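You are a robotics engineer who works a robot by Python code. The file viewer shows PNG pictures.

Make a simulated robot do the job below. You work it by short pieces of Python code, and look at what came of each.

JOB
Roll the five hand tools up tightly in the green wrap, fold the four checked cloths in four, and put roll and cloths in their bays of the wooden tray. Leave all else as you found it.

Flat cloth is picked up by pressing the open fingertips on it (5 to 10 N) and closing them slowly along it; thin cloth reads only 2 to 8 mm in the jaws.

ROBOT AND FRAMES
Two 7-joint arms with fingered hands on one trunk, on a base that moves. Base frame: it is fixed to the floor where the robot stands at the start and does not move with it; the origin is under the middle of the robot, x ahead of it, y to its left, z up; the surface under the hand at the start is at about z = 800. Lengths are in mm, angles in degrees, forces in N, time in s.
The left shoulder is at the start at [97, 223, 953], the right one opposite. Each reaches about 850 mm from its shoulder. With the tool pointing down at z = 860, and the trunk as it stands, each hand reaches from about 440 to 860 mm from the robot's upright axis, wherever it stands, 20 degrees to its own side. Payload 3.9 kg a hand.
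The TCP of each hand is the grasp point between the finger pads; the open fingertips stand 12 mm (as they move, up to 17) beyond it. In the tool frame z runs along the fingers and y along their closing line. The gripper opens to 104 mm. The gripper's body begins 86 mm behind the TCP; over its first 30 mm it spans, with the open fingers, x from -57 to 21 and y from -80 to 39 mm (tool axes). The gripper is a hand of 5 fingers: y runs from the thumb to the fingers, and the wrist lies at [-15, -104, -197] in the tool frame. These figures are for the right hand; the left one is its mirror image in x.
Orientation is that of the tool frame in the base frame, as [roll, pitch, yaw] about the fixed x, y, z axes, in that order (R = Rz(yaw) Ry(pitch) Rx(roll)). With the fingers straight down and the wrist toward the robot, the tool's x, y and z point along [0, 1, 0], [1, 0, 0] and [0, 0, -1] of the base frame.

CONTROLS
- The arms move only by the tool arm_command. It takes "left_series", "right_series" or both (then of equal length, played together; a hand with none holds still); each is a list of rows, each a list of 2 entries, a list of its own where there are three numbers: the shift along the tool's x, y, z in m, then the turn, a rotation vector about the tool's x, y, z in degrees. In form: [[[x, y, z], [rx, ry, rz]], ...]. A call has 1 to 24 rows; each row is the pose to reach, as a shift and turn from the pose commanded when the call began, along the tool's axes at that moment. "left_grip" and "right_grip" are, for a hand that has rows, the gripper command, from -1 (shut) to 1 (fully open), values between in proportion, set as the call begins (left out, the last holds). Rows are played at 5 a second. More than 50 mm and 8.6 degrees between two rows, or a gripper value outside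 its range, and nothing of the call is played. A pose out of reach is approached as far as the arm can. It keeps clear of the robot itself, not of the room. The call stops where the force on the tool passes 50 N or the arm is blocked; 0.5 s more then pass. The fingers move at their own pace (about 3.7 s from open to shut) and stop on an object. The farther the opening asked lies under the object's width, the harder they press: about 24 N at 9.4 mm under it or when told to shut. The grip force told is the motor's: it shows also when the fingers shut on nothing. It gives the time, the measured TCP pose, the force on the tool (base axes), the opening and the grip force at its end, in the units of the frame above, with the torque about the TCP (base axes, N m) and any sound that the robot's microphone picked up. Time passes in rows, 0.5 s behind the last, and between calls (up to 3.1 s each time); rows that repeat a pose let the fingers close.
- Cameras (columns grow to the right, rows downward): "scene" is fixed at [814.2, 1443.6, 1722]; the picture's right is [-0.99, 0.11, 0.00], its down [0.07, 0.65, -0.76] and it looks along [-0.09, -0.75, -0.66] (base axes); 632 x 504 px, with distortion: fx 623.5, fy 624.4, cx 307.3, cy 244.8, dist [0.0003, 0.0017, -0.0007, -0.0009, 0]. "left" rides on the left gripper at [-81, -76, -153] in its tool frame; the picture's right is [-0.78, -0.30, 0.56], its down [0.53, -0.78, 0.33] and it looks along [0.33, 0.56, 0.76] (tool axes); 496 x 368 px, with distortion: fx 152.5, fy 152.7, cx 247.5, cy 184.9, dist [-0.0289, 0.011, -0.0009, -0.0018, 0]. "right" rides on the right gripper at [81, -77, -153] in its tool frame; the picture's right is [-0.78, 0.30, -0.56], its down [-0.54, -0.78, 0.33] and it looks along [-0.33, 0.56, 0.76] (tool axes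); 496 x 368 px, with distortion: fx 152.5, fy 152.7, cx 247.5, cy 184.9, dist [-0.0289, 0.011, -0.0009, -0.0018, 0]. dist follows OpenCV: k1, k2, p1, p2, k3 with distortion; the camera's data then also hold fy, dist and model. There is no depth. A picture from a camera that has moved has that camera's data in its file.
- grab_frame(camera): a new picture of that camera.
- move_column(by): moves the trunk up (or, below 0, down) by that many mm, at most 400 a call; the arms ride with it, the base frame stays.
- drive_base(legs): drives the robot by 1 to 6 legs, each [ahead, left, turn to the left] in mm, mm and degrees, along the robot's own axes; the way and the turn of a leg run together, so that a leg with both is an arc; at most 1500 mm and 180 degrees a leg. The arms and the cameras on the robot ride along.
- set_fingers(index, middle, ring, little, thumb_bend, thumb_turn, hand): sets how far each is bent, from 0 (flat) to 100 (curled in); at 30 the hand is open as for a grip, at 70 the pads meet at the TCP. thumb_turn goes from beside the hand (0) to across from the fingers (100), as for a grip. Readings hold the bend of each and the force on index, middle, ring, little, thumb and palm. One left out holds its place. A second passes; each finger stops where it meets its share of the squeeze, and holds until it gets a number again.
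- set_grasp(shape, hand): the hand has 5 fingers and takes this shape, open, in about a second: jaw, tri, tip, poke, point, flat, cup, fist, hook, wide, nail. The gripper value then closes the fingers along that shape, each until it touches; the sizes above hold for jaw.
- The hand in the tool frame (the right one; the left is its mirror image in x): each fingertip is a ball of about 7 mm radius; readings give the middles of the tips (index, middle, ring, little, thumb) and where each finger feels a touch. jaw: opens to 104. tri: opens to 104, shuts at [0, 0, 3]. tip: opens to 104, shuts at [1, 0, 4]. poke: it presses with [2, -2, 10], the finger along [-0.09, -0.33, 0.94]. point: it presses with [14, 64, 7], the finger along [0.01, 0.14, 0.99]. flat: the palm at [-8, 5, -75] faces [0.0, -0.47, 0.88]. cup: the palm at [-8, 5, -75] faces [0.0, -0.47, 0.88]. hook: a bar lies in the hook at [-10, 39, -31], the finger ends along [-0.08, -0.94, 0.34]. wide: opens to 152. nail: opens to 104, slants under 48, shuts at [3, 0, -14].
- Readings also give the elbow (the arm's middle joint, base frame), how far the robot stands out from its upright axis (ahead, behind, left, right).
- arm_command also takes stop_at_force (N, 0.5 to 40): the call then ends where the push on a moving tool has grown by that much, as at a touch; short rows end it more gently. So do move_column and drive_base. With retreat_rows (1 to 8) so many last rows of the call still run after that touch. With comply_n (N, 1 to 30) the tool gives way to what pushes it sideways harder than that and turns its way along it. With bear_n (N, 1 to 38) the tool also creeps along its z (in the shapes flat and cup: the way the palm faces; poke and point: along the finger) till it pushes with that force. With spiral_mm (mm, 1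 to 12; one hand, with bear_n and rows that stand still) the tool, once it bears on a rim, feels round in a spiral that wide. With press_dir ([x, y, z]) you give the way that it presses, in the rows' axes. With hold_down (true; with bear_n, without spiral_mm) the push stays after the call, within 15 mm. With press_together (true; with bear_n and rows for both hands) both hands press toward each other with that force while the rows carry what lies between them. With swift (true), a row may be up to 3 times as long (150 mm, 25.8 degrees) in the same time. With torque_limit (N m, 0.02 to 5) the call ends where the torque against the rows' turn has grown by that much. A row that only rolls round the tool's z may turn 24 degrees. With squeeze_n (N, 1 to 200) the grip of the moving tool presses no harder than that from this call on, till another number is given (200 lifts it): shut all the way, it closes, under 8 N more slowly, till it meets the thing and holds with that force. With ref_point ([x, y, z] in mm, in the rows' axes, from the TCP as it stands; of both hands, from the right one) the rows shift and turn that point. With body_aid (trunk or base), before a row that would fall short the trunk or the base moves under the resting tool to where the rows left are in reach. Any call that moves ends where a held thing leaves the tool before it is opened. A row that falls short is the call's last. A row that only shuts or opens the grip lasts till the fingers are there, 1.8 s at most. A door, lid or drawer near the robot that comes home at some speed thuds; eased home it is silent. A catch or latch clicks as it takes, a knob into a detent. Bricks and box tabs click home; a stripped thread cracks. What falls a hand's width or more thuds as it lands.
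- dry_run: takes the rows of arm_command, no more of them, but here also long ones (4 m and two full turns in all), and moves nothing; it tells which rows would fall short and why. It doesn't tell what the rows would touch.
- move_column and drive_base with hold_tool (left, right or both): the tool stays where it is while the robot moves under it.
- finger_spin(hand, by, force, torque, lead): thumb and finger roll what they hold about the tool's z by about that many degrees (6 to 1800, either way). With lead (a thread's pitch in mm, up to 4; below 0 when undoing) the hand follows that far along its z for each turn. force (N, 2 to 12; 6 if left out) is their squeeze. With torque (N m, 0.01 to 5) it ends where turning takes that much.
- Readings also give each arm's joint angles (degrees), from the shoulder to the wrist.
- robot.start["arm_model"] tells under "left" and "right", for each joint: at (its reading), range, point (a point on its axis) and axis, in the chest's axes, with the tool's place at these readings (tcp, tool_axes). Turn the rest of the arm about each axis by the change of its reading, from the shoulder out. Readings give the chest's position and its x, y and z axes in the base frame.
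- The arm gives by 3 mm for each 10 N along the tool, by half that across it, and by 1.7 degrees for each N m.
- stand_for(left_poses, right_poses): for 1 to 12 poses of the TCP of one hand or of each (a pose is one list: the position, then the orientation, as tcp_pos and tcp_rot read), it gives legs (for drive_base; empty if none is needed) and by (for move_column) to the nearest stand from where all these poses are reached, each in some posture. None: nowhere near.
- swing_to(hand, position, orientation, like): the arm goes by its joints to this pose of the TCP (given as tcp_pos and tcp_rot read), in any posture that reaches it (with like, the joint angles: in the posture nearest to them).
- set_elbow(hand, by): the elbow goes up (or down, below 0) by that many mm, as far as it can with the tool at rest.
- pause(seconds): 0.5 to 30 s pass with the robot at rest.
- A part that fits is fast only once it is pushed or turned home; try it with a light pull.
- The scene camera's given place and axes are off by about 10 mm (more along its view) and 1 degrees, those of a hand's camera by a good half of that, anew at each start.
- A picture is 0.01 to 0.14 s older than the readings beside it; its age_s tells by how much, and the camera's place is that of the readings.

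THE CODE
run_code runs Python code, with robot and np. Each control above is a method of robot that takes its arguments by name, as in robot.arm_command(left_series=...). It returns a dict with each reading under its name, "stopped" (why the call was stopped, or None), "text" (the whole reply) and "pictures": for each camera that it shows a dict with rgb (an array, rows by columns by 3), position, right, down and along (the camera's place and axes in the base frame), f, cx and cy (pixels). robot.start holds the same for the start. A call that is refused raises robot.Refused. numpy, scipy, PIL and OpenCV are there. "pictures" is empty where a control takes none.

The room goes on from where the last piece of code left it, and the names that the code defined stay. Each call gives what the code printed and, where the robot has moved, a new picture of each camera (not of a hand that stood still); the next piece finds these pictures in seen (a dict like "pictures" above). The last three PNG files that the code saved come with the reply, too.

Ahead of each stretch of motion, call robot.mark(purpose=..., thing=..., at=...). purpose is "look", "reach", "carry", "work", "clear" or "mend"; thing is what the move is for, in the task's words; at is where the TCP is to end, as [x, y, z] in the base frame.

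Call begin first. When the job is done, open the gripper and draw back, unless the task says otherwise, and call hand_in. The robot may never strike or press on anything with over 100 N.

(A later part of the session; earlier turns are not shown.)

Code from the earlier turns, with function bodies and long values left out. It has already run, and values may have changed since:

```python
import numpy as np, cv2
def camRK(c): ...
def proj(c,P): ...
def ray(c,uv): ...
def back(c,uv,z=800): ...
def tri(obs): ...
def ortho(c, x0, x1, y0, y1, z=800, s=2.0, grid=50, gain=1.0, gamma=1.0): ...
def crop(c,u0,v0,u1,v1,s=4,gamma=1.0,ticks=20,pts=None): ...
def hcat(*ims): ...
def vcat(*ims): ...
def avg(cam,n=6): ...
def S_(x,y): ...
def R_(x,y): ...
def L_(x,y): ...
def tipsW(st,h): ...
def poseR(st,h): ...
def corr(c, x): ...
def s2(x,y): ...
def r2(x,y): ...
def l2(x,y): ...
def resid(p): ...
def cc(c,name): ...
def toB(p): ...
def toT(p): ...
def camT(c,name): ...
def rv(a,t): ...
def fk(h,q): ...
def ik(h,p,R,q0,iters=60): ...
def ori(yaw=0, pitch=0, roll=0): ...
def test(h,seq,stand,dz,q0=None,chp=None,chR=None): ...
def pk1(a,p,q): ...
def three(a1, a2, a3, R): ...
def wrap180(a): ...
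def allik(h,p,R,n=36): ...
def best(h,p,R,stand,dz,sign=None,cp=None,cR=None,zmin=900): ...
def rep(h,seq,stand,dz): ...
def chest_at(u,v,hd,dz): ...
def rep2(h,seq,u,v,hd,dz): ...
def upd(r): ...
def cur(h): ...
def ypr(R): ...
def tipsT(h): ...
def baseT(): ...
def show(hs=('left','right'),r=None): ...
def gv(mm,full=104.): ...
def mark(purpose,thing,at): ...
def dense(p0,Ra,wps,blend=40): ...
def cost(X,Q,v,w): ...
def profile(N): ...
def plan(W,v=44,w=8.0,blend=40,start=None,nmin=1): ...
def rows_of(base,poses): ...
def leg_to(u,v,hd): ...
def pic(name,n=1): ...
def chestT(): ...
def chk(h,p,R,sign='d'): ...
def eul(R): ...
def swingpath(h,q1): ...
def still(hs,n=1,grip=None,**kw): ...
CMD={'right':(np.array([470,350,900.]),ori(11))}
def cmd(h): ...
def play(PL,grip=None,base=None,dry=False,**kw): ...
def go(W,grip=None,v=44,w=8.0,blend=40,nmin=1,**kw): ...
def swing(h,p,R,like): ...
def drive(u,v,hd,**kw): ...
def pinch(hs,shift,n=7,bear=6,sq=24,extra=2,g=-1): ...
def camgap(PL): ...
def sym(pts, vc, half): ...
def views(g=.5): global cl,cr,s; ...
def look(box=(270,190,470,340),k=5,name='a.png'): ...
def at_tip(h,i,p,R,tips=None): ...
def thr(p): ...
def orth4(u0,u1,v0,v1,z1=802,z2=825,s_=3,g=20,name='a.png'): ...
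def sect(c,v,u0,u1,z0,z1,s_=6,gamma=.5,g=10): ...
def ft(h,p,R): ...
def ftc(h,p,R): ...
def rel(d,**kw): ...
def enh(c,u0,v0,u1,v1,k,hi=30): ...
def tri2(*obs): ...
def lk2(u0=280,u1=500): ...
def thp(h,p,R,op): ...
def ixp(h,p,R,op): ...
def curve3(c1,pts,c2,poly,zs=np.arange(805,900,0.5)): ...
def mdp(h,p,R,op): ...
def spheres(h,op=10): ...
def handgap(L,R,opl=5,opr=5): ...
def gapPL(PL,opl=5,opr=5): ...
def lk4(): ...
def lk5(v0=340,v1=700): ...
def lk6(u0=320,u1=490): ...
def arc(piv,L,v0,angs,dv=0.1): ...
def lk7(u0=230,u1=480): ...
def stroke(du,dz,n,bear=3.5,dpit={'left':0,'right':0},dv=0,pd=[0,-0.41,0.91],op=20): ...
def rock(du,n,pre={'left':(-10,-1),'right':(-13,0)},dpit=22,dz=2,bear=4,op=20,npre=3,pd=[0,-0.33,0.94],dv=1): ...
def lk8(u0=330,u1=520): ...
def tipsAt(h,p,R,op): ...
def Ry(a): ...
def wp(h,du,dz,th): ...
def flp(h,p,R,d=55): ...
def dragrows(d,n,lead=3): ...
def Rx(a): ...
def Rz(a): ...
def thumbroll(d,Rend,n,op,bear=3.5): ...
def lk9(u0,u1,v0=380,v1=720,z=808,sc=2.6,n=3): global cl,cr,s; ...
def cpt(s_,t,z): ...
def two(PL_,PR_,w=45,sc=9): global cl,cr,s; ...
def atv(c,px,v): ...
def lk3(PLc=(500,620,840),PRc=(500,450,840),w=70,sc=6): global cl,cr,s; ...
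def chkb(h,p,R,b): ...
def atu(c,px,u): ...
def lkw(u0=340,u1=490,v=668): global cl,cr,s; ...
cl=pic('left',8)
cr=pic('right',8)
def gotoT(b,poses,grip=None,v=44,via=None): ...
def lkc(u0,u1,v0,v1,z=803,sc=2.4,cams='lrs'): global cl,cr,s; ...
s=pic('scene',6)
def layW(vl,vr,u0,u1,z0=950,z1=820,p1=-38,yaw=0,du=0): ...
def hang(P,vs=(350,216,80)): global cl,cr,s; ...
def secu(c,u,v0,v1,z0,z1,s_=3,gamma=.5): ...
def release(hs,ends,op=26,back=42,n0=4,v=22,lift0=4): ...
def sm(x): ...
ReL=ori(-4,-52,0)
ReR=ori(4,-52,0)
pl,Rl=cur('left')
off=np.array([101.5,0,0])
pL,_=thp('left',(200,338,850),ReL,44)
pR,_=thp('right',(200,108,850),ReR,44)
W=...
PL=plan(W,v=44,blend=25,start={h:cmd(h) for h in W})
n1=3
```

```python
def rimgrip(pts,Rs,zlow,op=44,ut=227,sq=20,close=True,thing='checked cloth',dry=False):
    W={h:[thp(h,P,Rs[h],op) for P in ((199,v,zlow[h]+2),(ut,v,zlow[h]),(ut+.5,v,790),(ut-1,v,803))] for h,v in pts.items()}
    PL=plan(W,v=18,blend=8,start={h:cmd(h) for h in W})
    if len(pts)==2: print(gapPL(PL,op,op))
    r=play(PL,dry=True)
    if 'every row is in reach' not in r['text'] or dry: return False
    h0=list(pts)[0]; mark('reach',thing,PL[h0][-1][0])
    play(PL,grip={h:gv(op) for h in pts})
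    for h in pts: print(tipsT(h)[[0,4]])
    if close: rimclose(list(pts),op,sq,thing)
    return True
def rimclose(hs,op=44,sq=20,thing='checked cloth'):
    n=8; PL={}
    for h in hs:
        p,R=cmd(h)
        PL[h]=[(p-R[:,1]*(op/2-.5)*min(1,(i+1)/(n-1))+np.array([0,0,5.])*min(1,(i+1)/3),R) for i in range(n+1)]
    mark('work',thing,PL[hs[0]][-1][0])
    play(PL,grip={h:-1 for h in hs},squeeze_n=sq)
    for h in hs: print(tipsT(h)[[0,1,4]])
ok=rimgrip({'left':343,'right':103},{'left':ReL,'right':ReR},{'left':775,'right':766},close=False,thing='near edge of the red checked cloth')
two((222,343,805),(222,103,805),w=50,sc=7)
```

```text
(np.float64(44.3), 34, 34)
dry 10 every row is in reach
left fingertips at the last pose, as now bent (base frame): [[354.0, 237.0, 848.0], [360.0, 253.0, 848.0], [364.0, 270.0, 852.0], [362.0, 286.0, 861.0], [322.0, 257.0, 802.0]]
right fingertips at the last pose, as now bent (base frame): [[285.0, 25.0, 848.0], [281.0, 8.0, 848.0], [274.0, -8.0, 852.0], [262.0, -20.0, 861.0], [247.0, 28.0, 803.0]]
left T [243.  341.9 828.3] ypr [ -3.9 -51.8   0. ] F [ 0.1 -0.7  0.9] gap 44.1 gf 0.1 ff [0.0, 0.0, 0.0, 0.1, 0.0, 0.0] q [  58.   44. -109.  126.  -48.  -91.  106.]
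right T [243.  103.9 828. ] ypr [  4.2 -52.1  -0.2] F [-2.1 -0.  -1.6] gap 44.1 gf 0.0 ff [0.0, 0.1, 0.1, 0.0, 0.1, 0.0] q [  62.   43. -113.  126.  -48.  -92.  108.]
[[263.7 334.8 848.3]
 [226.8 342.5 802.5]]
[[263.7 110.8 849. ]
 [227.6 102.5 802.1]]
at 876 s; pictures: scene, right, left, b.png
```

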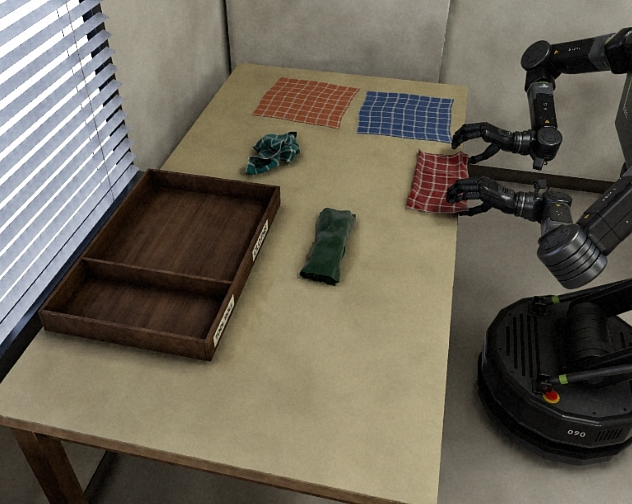

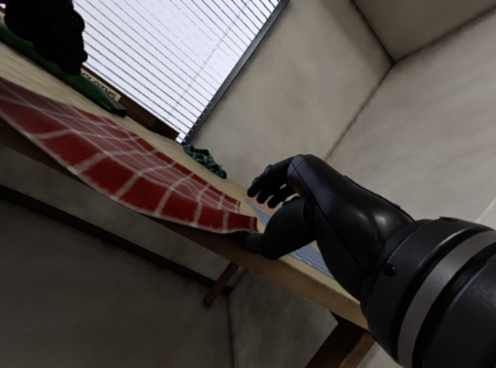

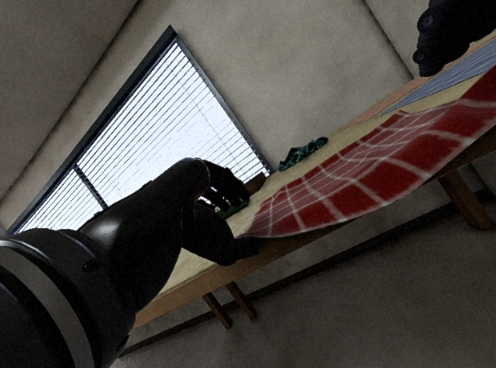

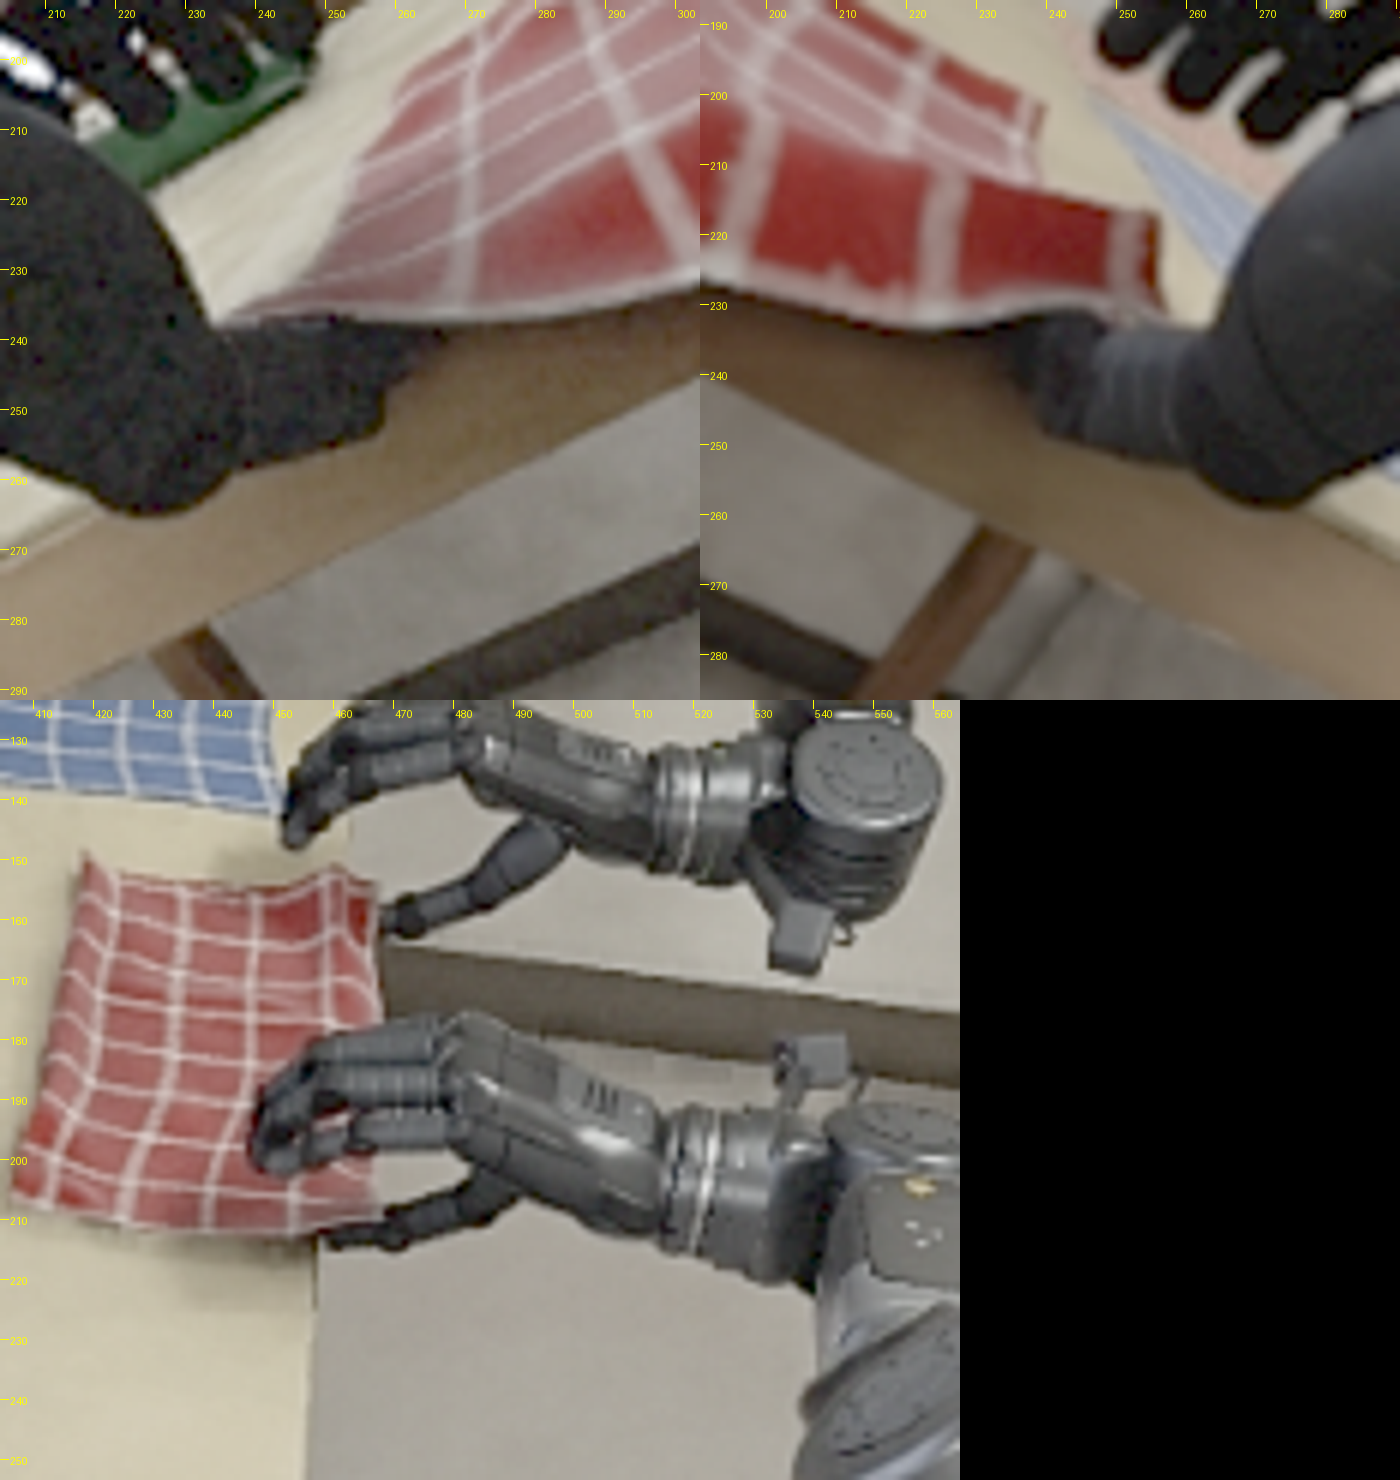

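```python
rimclose(['left','right'],thing='red checked cloth')
def arc2(ptsL,ptsR,pit,yaw=4):
    return {'left':[(np.array(p,float),ori(-yaw,a,0)) for p,a in zip(ptsL,pit)],'right':[(np.array(p,float),ori(yaw,a,0)) for p,a in zip(ptsR,pit)]}
W=arc2([(250,342,855),(300,341,895),(368,340,908)],[(248,103,855),(297,102,895),(364,101,908)],[-48,-38,-26])
PL=plan(W,v=22,blend=25,start={h:cmd(h) for h in W}); print(gapPL(PL)); r=play(PL,dry=True)
if 'every row is in reach' in r['text']:
    mark('mend','red checked cloth',[368,340,908]); play(PL)
    lkc(200,440,50,400,z=803,sc=1.8)
```

```text
left T [229.3 343.  816.1] ypr [ -3.8 -51.8  -0.2] F [-0.2 -1.5  1.2] gap 0.0 gf 20.0 ff [0.1, 0.1, 0.1, 0.0, 0.1, 0.0] q [  56.   43. -111.  126.  -51.  -92.  107.]
right T [229.3 103.3 816. ] ypr [  4.2 -52.1  -0.2] F [-2.  -0.2 -1.4] gap 0.0 gf 19.6 ff [0.0, 0.0, 0.1, 0.0, 0.0, 0.0] q [  60.   42. -115.  126.  -50.  -94.  109.]
[[236.  334.3 816.9]
 [235.3 353.1 815. ]
 [228.1 342.5 808.7]]
[[236.5 110.2 817. ]
 [235.3  93.  817. ]
 [228.8 102.5 808.1]]
(np.float64(49.3), 34, 34)
dry 10 every row is in reach
left fingertips at the last pose, as now bent (base frame): [[459.0, 200.0, 905.0], [463.0, 218.0, 905.0], [466.0, 235.0, 907.0], [468.0, 250.0, 919.0], [453.0, 211.0, 902.0]]
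right fingertips at the last pose, as now bent (base frame): [[385.0, -12.0, 905.0], [381.0, -29.0, 906.0], [371.0, -44.0, 908.0], [364.0, -57.0, 919.0], [373.0, -17.0, 901.0]]
left T [369.  339.2 907.4] ypr [ -3.9 -25.8  -0.2] F [-0.5 -0.6  0.5] gap 0.0 gf 19.7 ff [0.1, 0.0, 0.0, 0.0, 0.0, 0.0] q [ 84.  42. -92. 116.  16. -71.  85.]
right T [365.  101.5 907.4] ypr [  3.9 -26.    0.2] F [-0.9 -0.7 -0.9] gap 0.0 gf 20.0 ff [0.0, 0.1, 0.0, 0.0, 0.0, 0.0] q [ 88.  43. -96. 117.  16. -69.  88.]
at 882 s; pictures: scene, right, left, a.png
```

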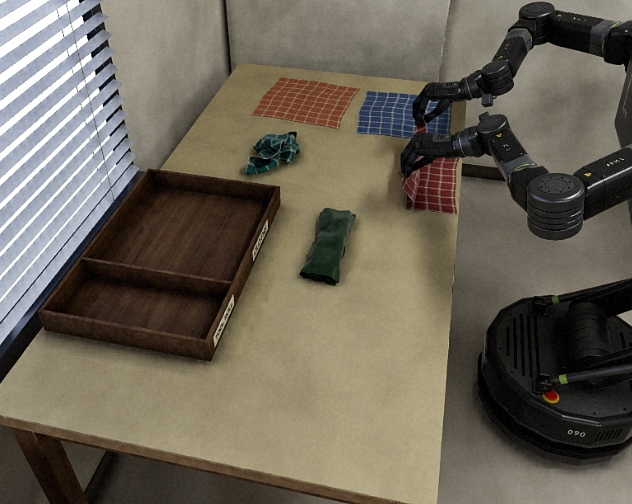

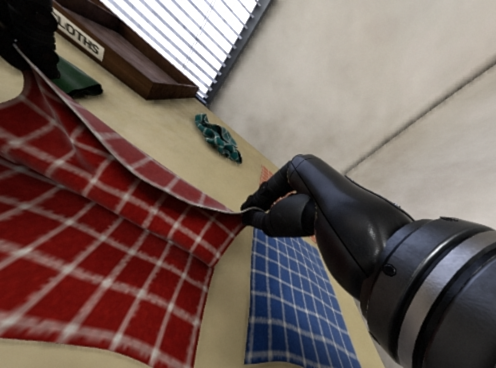

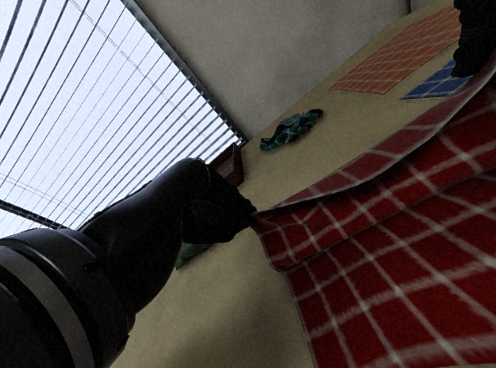

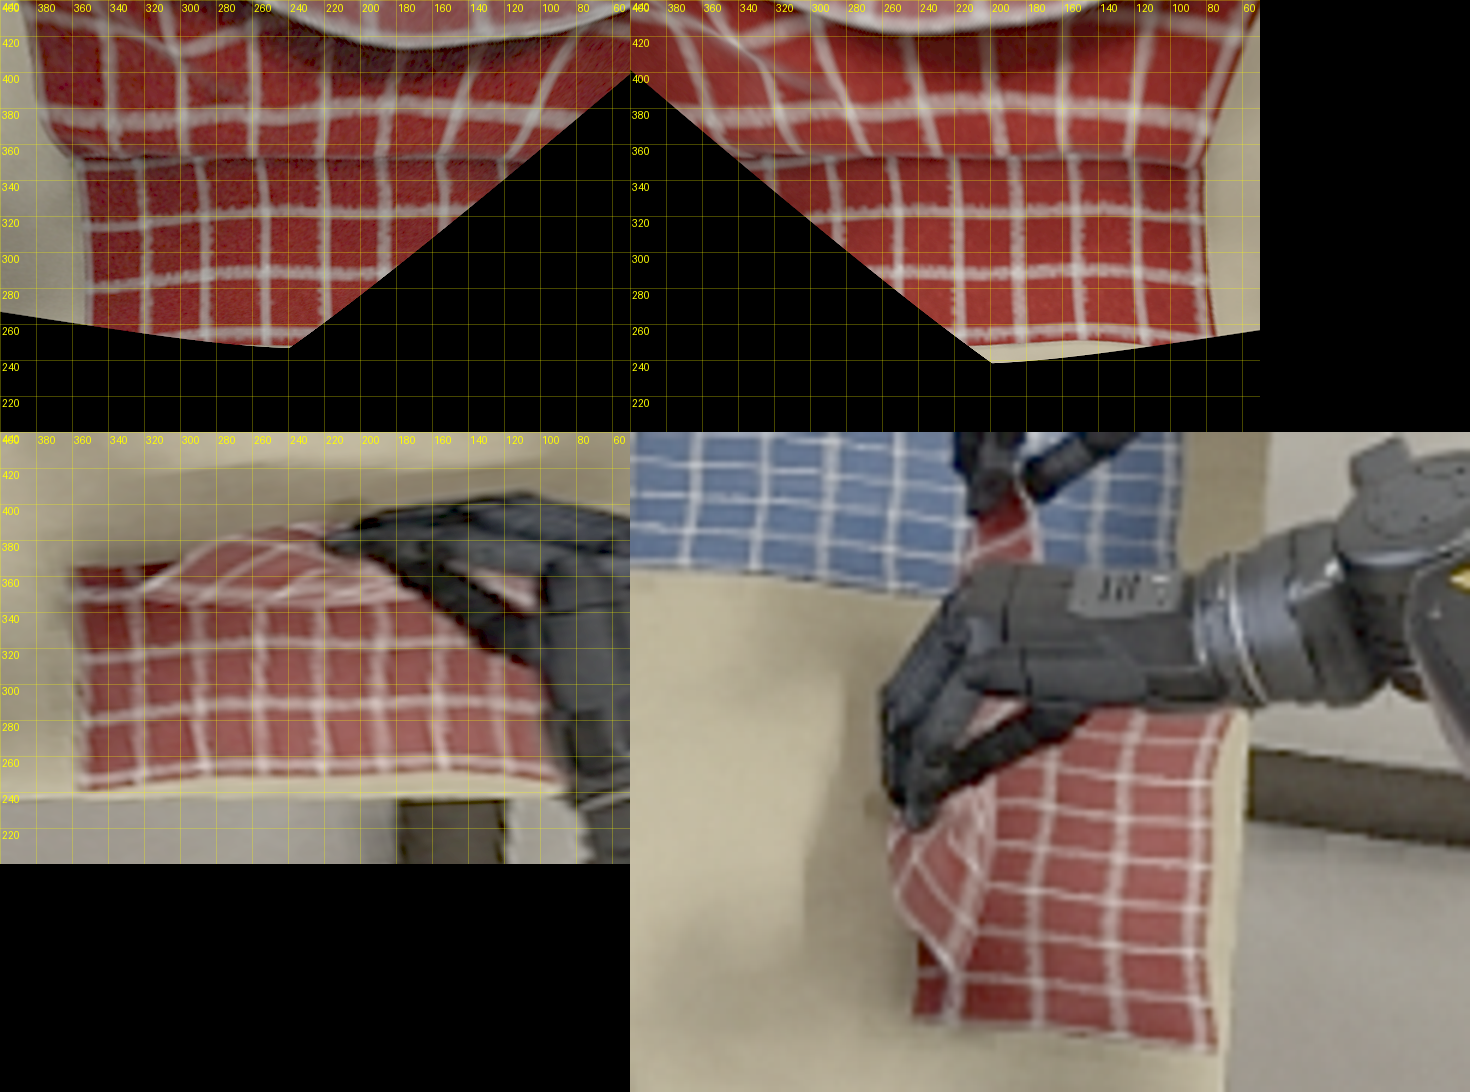

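```python
W=arc2([(400,339,926),(412,339,922),(398,338,912)],[(397,100,926),(410,99,922),(396,99,912)],[-22,-20,-22])
go(W,v=14,blend=8)
s=pic('scene',6); sect(s,357,230,450,795,945,s_=5).save('b.png')
lkc(200,440,50,400,z=803,sc=1.8)
```

```text
left T [399.4 338.  911.3] ypr [ -4.  -21.7   0. ] F [-0.2 -0.4  0.6] gap 0.0 gf 20.6 ff [0.1, 0.0, 0.1, 0.1, 0.0, 0.0] q [ 87.  40. -91. 108.  24. -67.  80.]
right T [396.4  98.8 911.8] ypr [  4.2 -21.8  -0.2] F [-1.  -0.8 -0.7] gap 0.0 gf 20.1 ff [0.0, 0.0, 0.0, 0.1, 0.1, 0.1] q [ 91.  41. -96. 109.  25. -64.  82.]
at 885 s; pictures: scene, right, left, b.png, a.png
```

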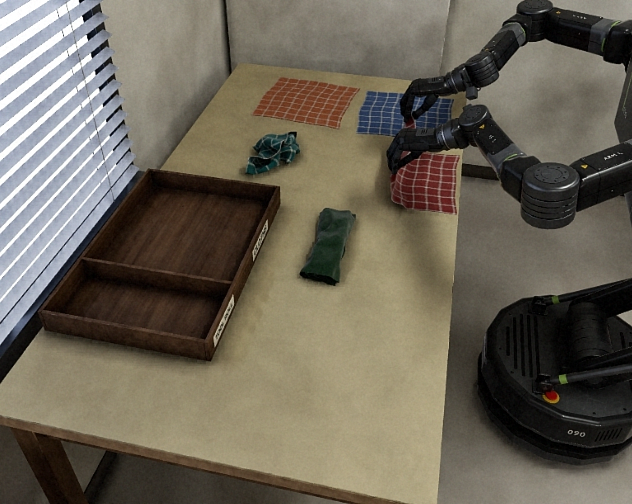

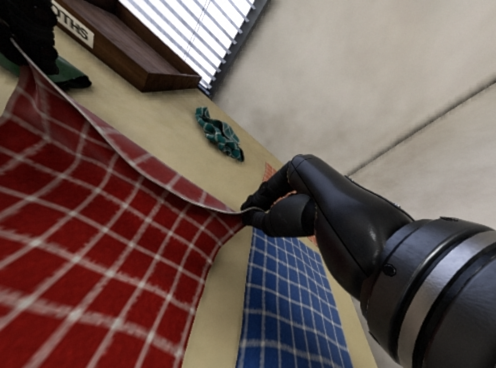

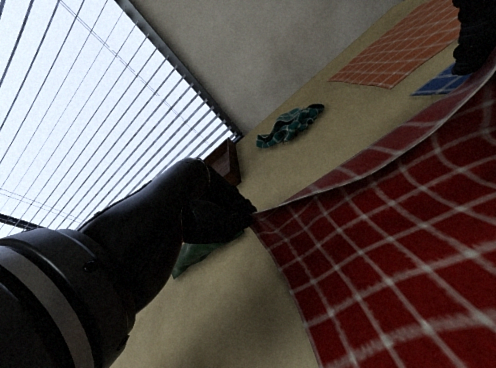

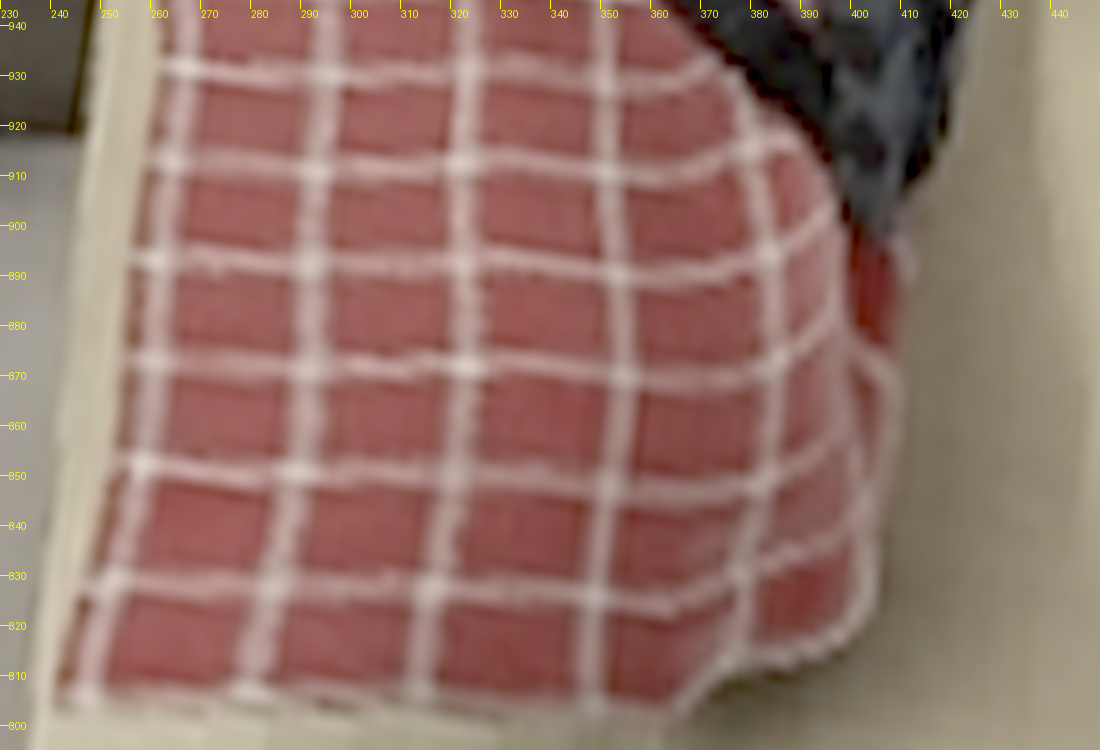

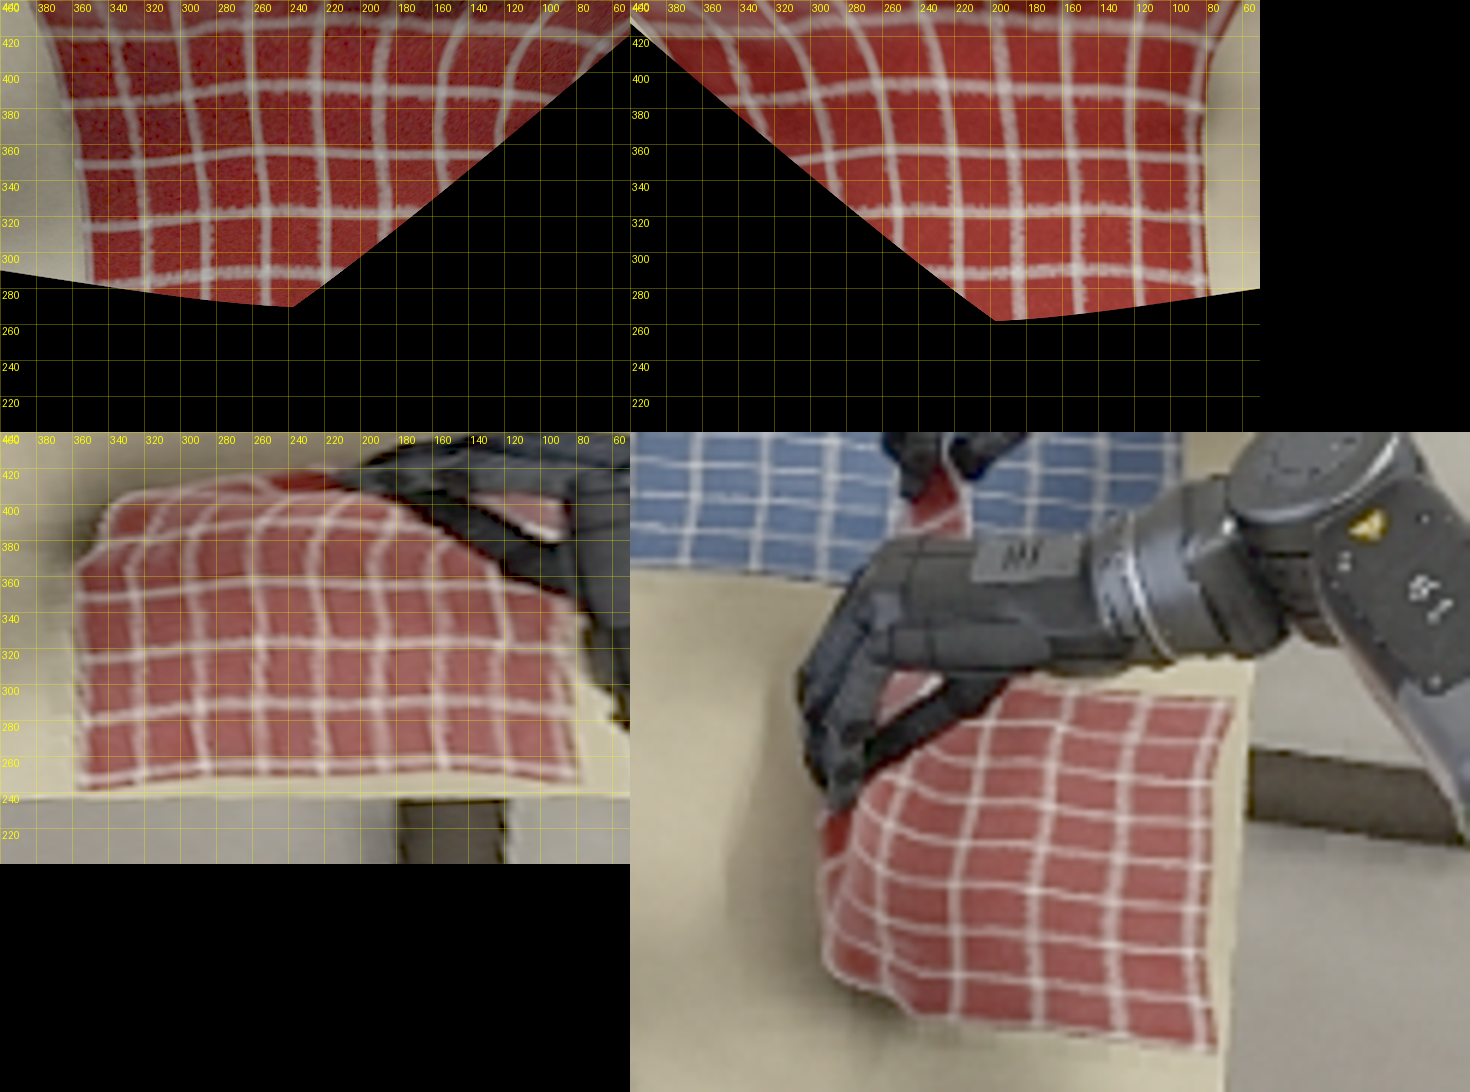

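```python
W=arc2([(355,338,916),(305,338,892),(270,337,850),(260,337,822)],[(355,98,916),(306,98,892),(272,98,850),(262,98,822)],[-28,-36,-44,-46])
PL=plan(W,v=22,blend=25,start={h:cmd(h) for h in W}); r=play(PL,dry=True)
if 'every row is in reach' in r['text']:
    mark('work','red checked cloth',[260,337,822]); play(PL)
    print(tipsT('left')[4],tipsT('right')[4])
    lkc(200,440,50,400,z=805,sc=1.8)
    two((255,337,812),(255,98,812),w=50,sc=7)
```

```text
dry 10 every row is in reach
left fingertips at the last pose, as now bent (base frame): [[355.0, 231.0, 822.0], [361.0, 251.0, 820.0], [362.0, 266.0, 821.0], [361.0, 282.0, 831.0], [353.0, 243.0, 819.0]]
right fingertips at the last pose, as now bent (base frame): [[288.0, 16.0, 822.0], [283.0, 0.0, 822.0], [273.0, -15.0, 822.0], [263.0, -27.0, 831.0], [279.0, 11.0, 815.0]]
left T [260.9 336.6 821.5] ypr [ -4.1 -46.    0. ] F [-0.  -0.9  1.7] gap 0.0 gf 20.3 ff [0.0, 0.0, 0.0, 0.1, 0.0, 0.1] q [  62.   43. -107.  126.  -38.  -87.  105.]
right T [262.3  97.9 822. ] ypr [  4.3 -45.7  -0.3] F [-1.8 -0.3 -1.1] gap 0.0 gf 20.0 ff [0.1, 0.1, 0.2, 0.0, 0.0, 0.0] q [  65.   45. -111.  126.  -37.  -86.  107.]
[261.5 339.5 819.3] [261.1  97.8 814.2]
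at 888 s; pictures: scene, right, left, a.png, b.png
```

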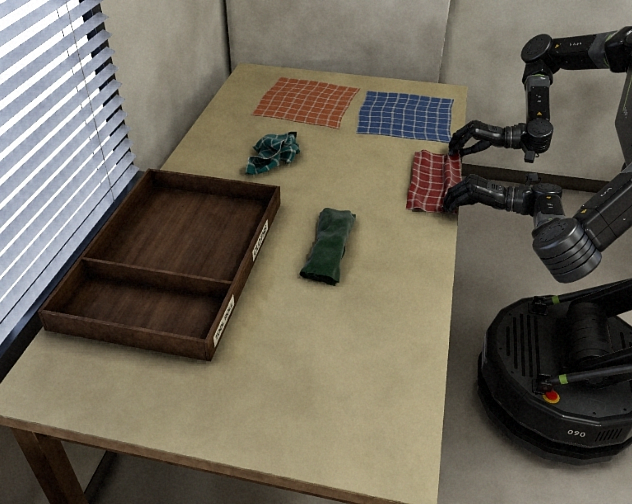

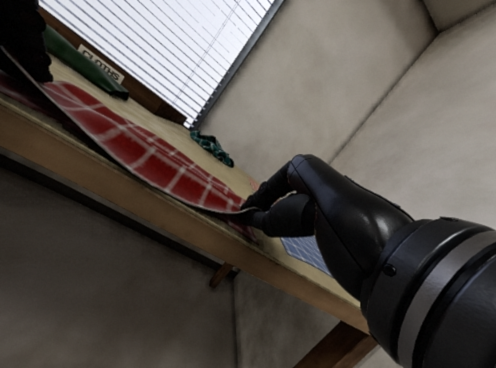

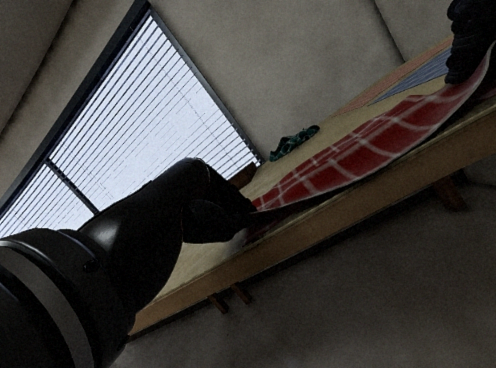

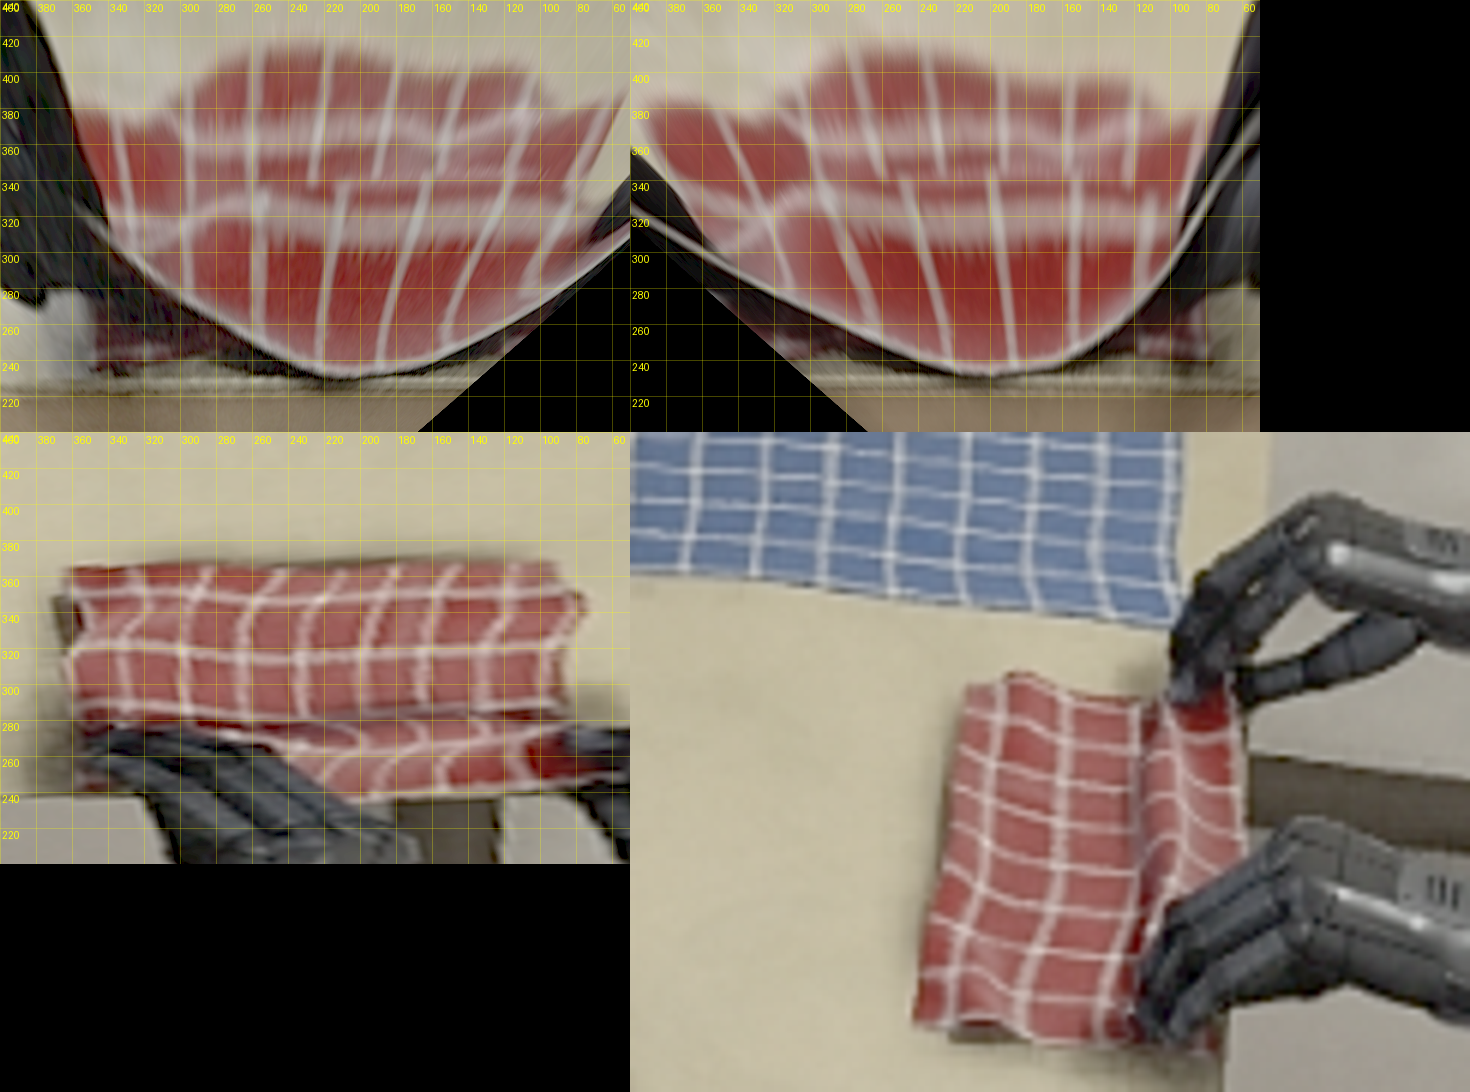

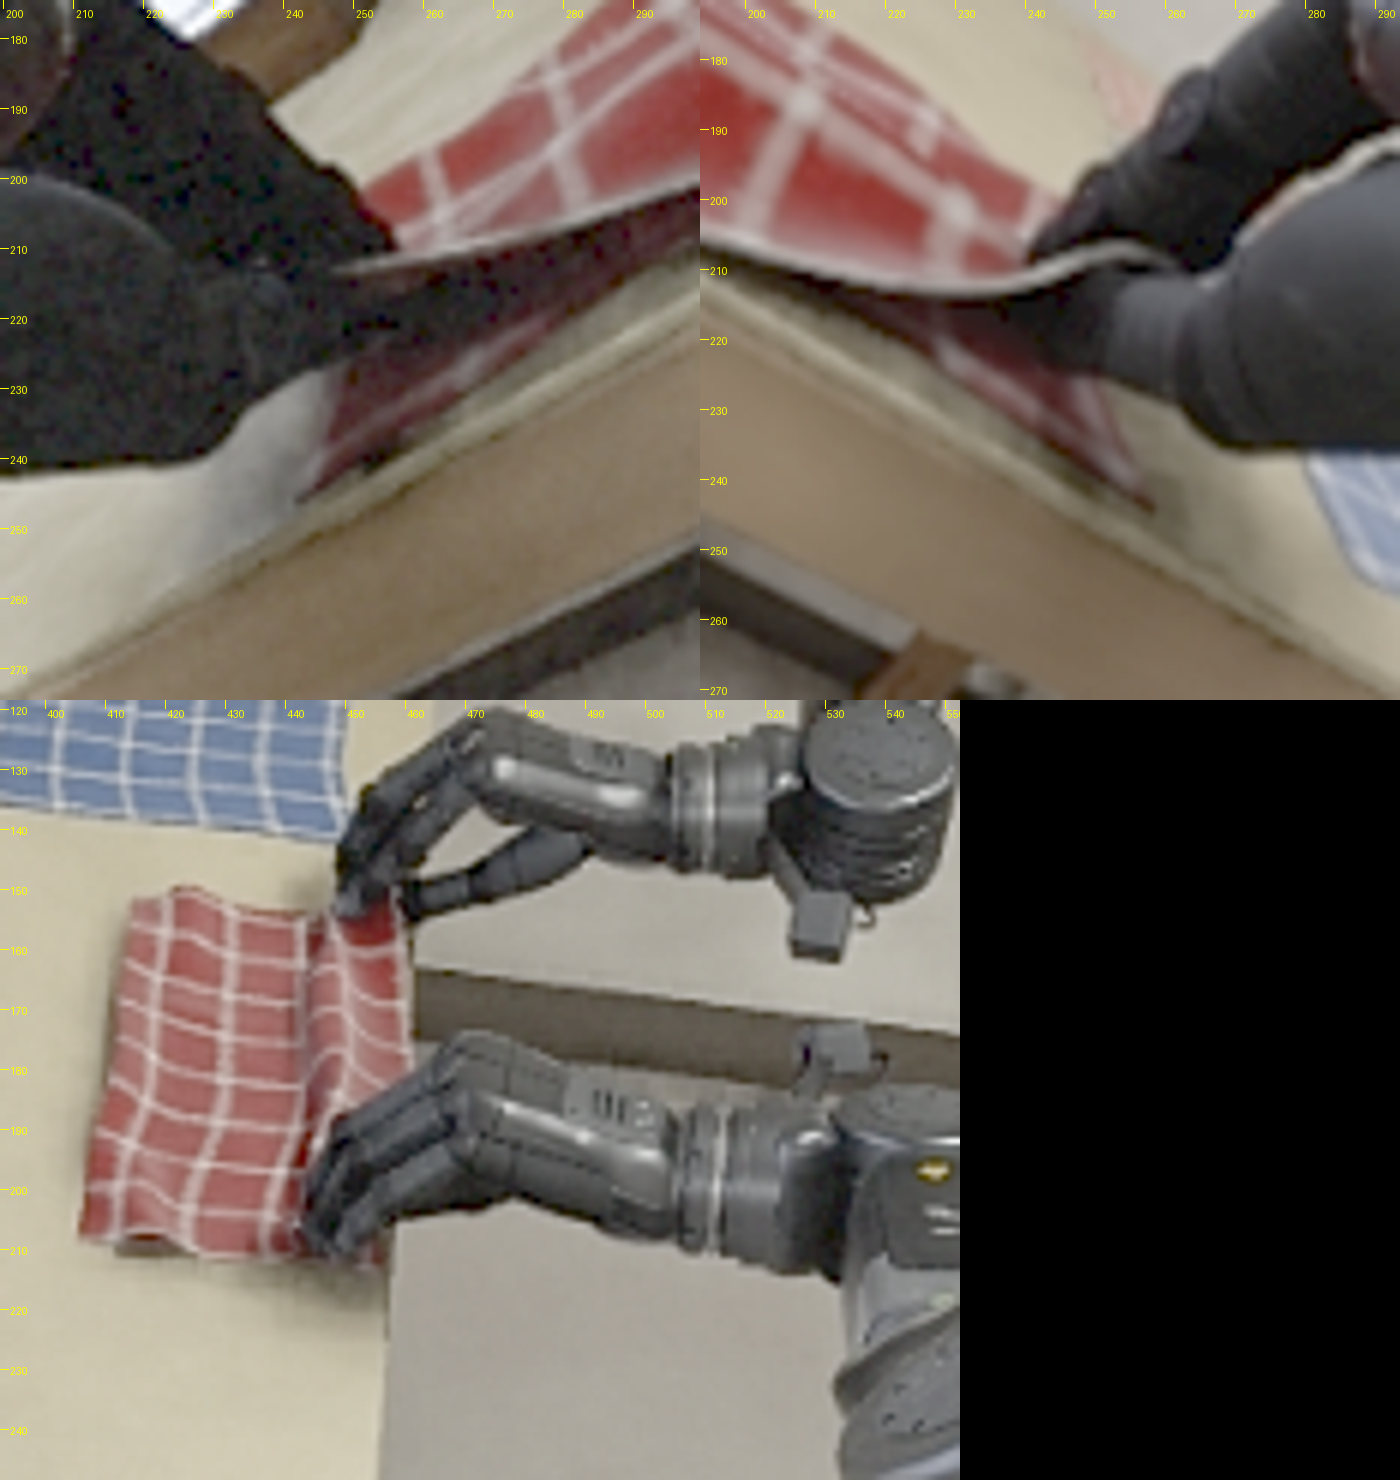

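```python
P=[(275,865),(330,902),(395,918),(420,898),(402,882),(355,874),(312,848),(276,823)]
W=arc2([(u,338,z) for u,z in P],[(u,98,z) for u,z in P],[-42,-32,-22,-20,-24,-32,-40,-44])
PL=plan(W,v=24,blend=18,start={h:cmd(h) for h in W}); r=play(PL,dry=True)
if 'every row is in reach' in r['text']:
    mark('mend','red checked cloth',[276,338,823]); play(PL)
    lkc(200,440,50,400,z=805,sc=1.8)
    sect(s,357,230,420,795,875,s_=6).save('b.png')
```

```text
dry 17 every row is in reach
left fingertips at the last pose, as now bent (base frame): [[371.0, 227.0, 822.0], [377.0, 246.0, 820.0], [378.0, 262.0, 822.0], [377.0, 278.0, 832.0], [369.0, 239.0, 820.0]]
right fingertips at the last pose, as now bent (base frame): [[301.0, 12.0, 822.0], [296.0, -4.0, 822.0], [287.0, -19.0, 823.0], [276.0, -31.0, 833.0], [292.0, 7.0, 816.0]]
left T [276.4 337.9 822.5] ypr [ -4.1 -43.7  -0. ] F [ 0.1 -0.7  1. ] gap 0.0 gf 20.3 ff [0.0, 0.1, 0.0, 0.0, 0.1, 0.1] q [  62.   44. -104.  125.  -34.  -84.  103.]
right T [276.3  98.4 822.7] ypr [  3.8 -44.    0.4] F [-1.6 -0.1 -1.8] gap 0.0 gf 20.0 ff [0.1, 0.0, 0.0, 0.0, 0.0, 0.1] q [  65.   45. -107.  125.  -34.  -83.  106.]
at 892 s; pictures: scene, right, left, a.png, b.png
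```

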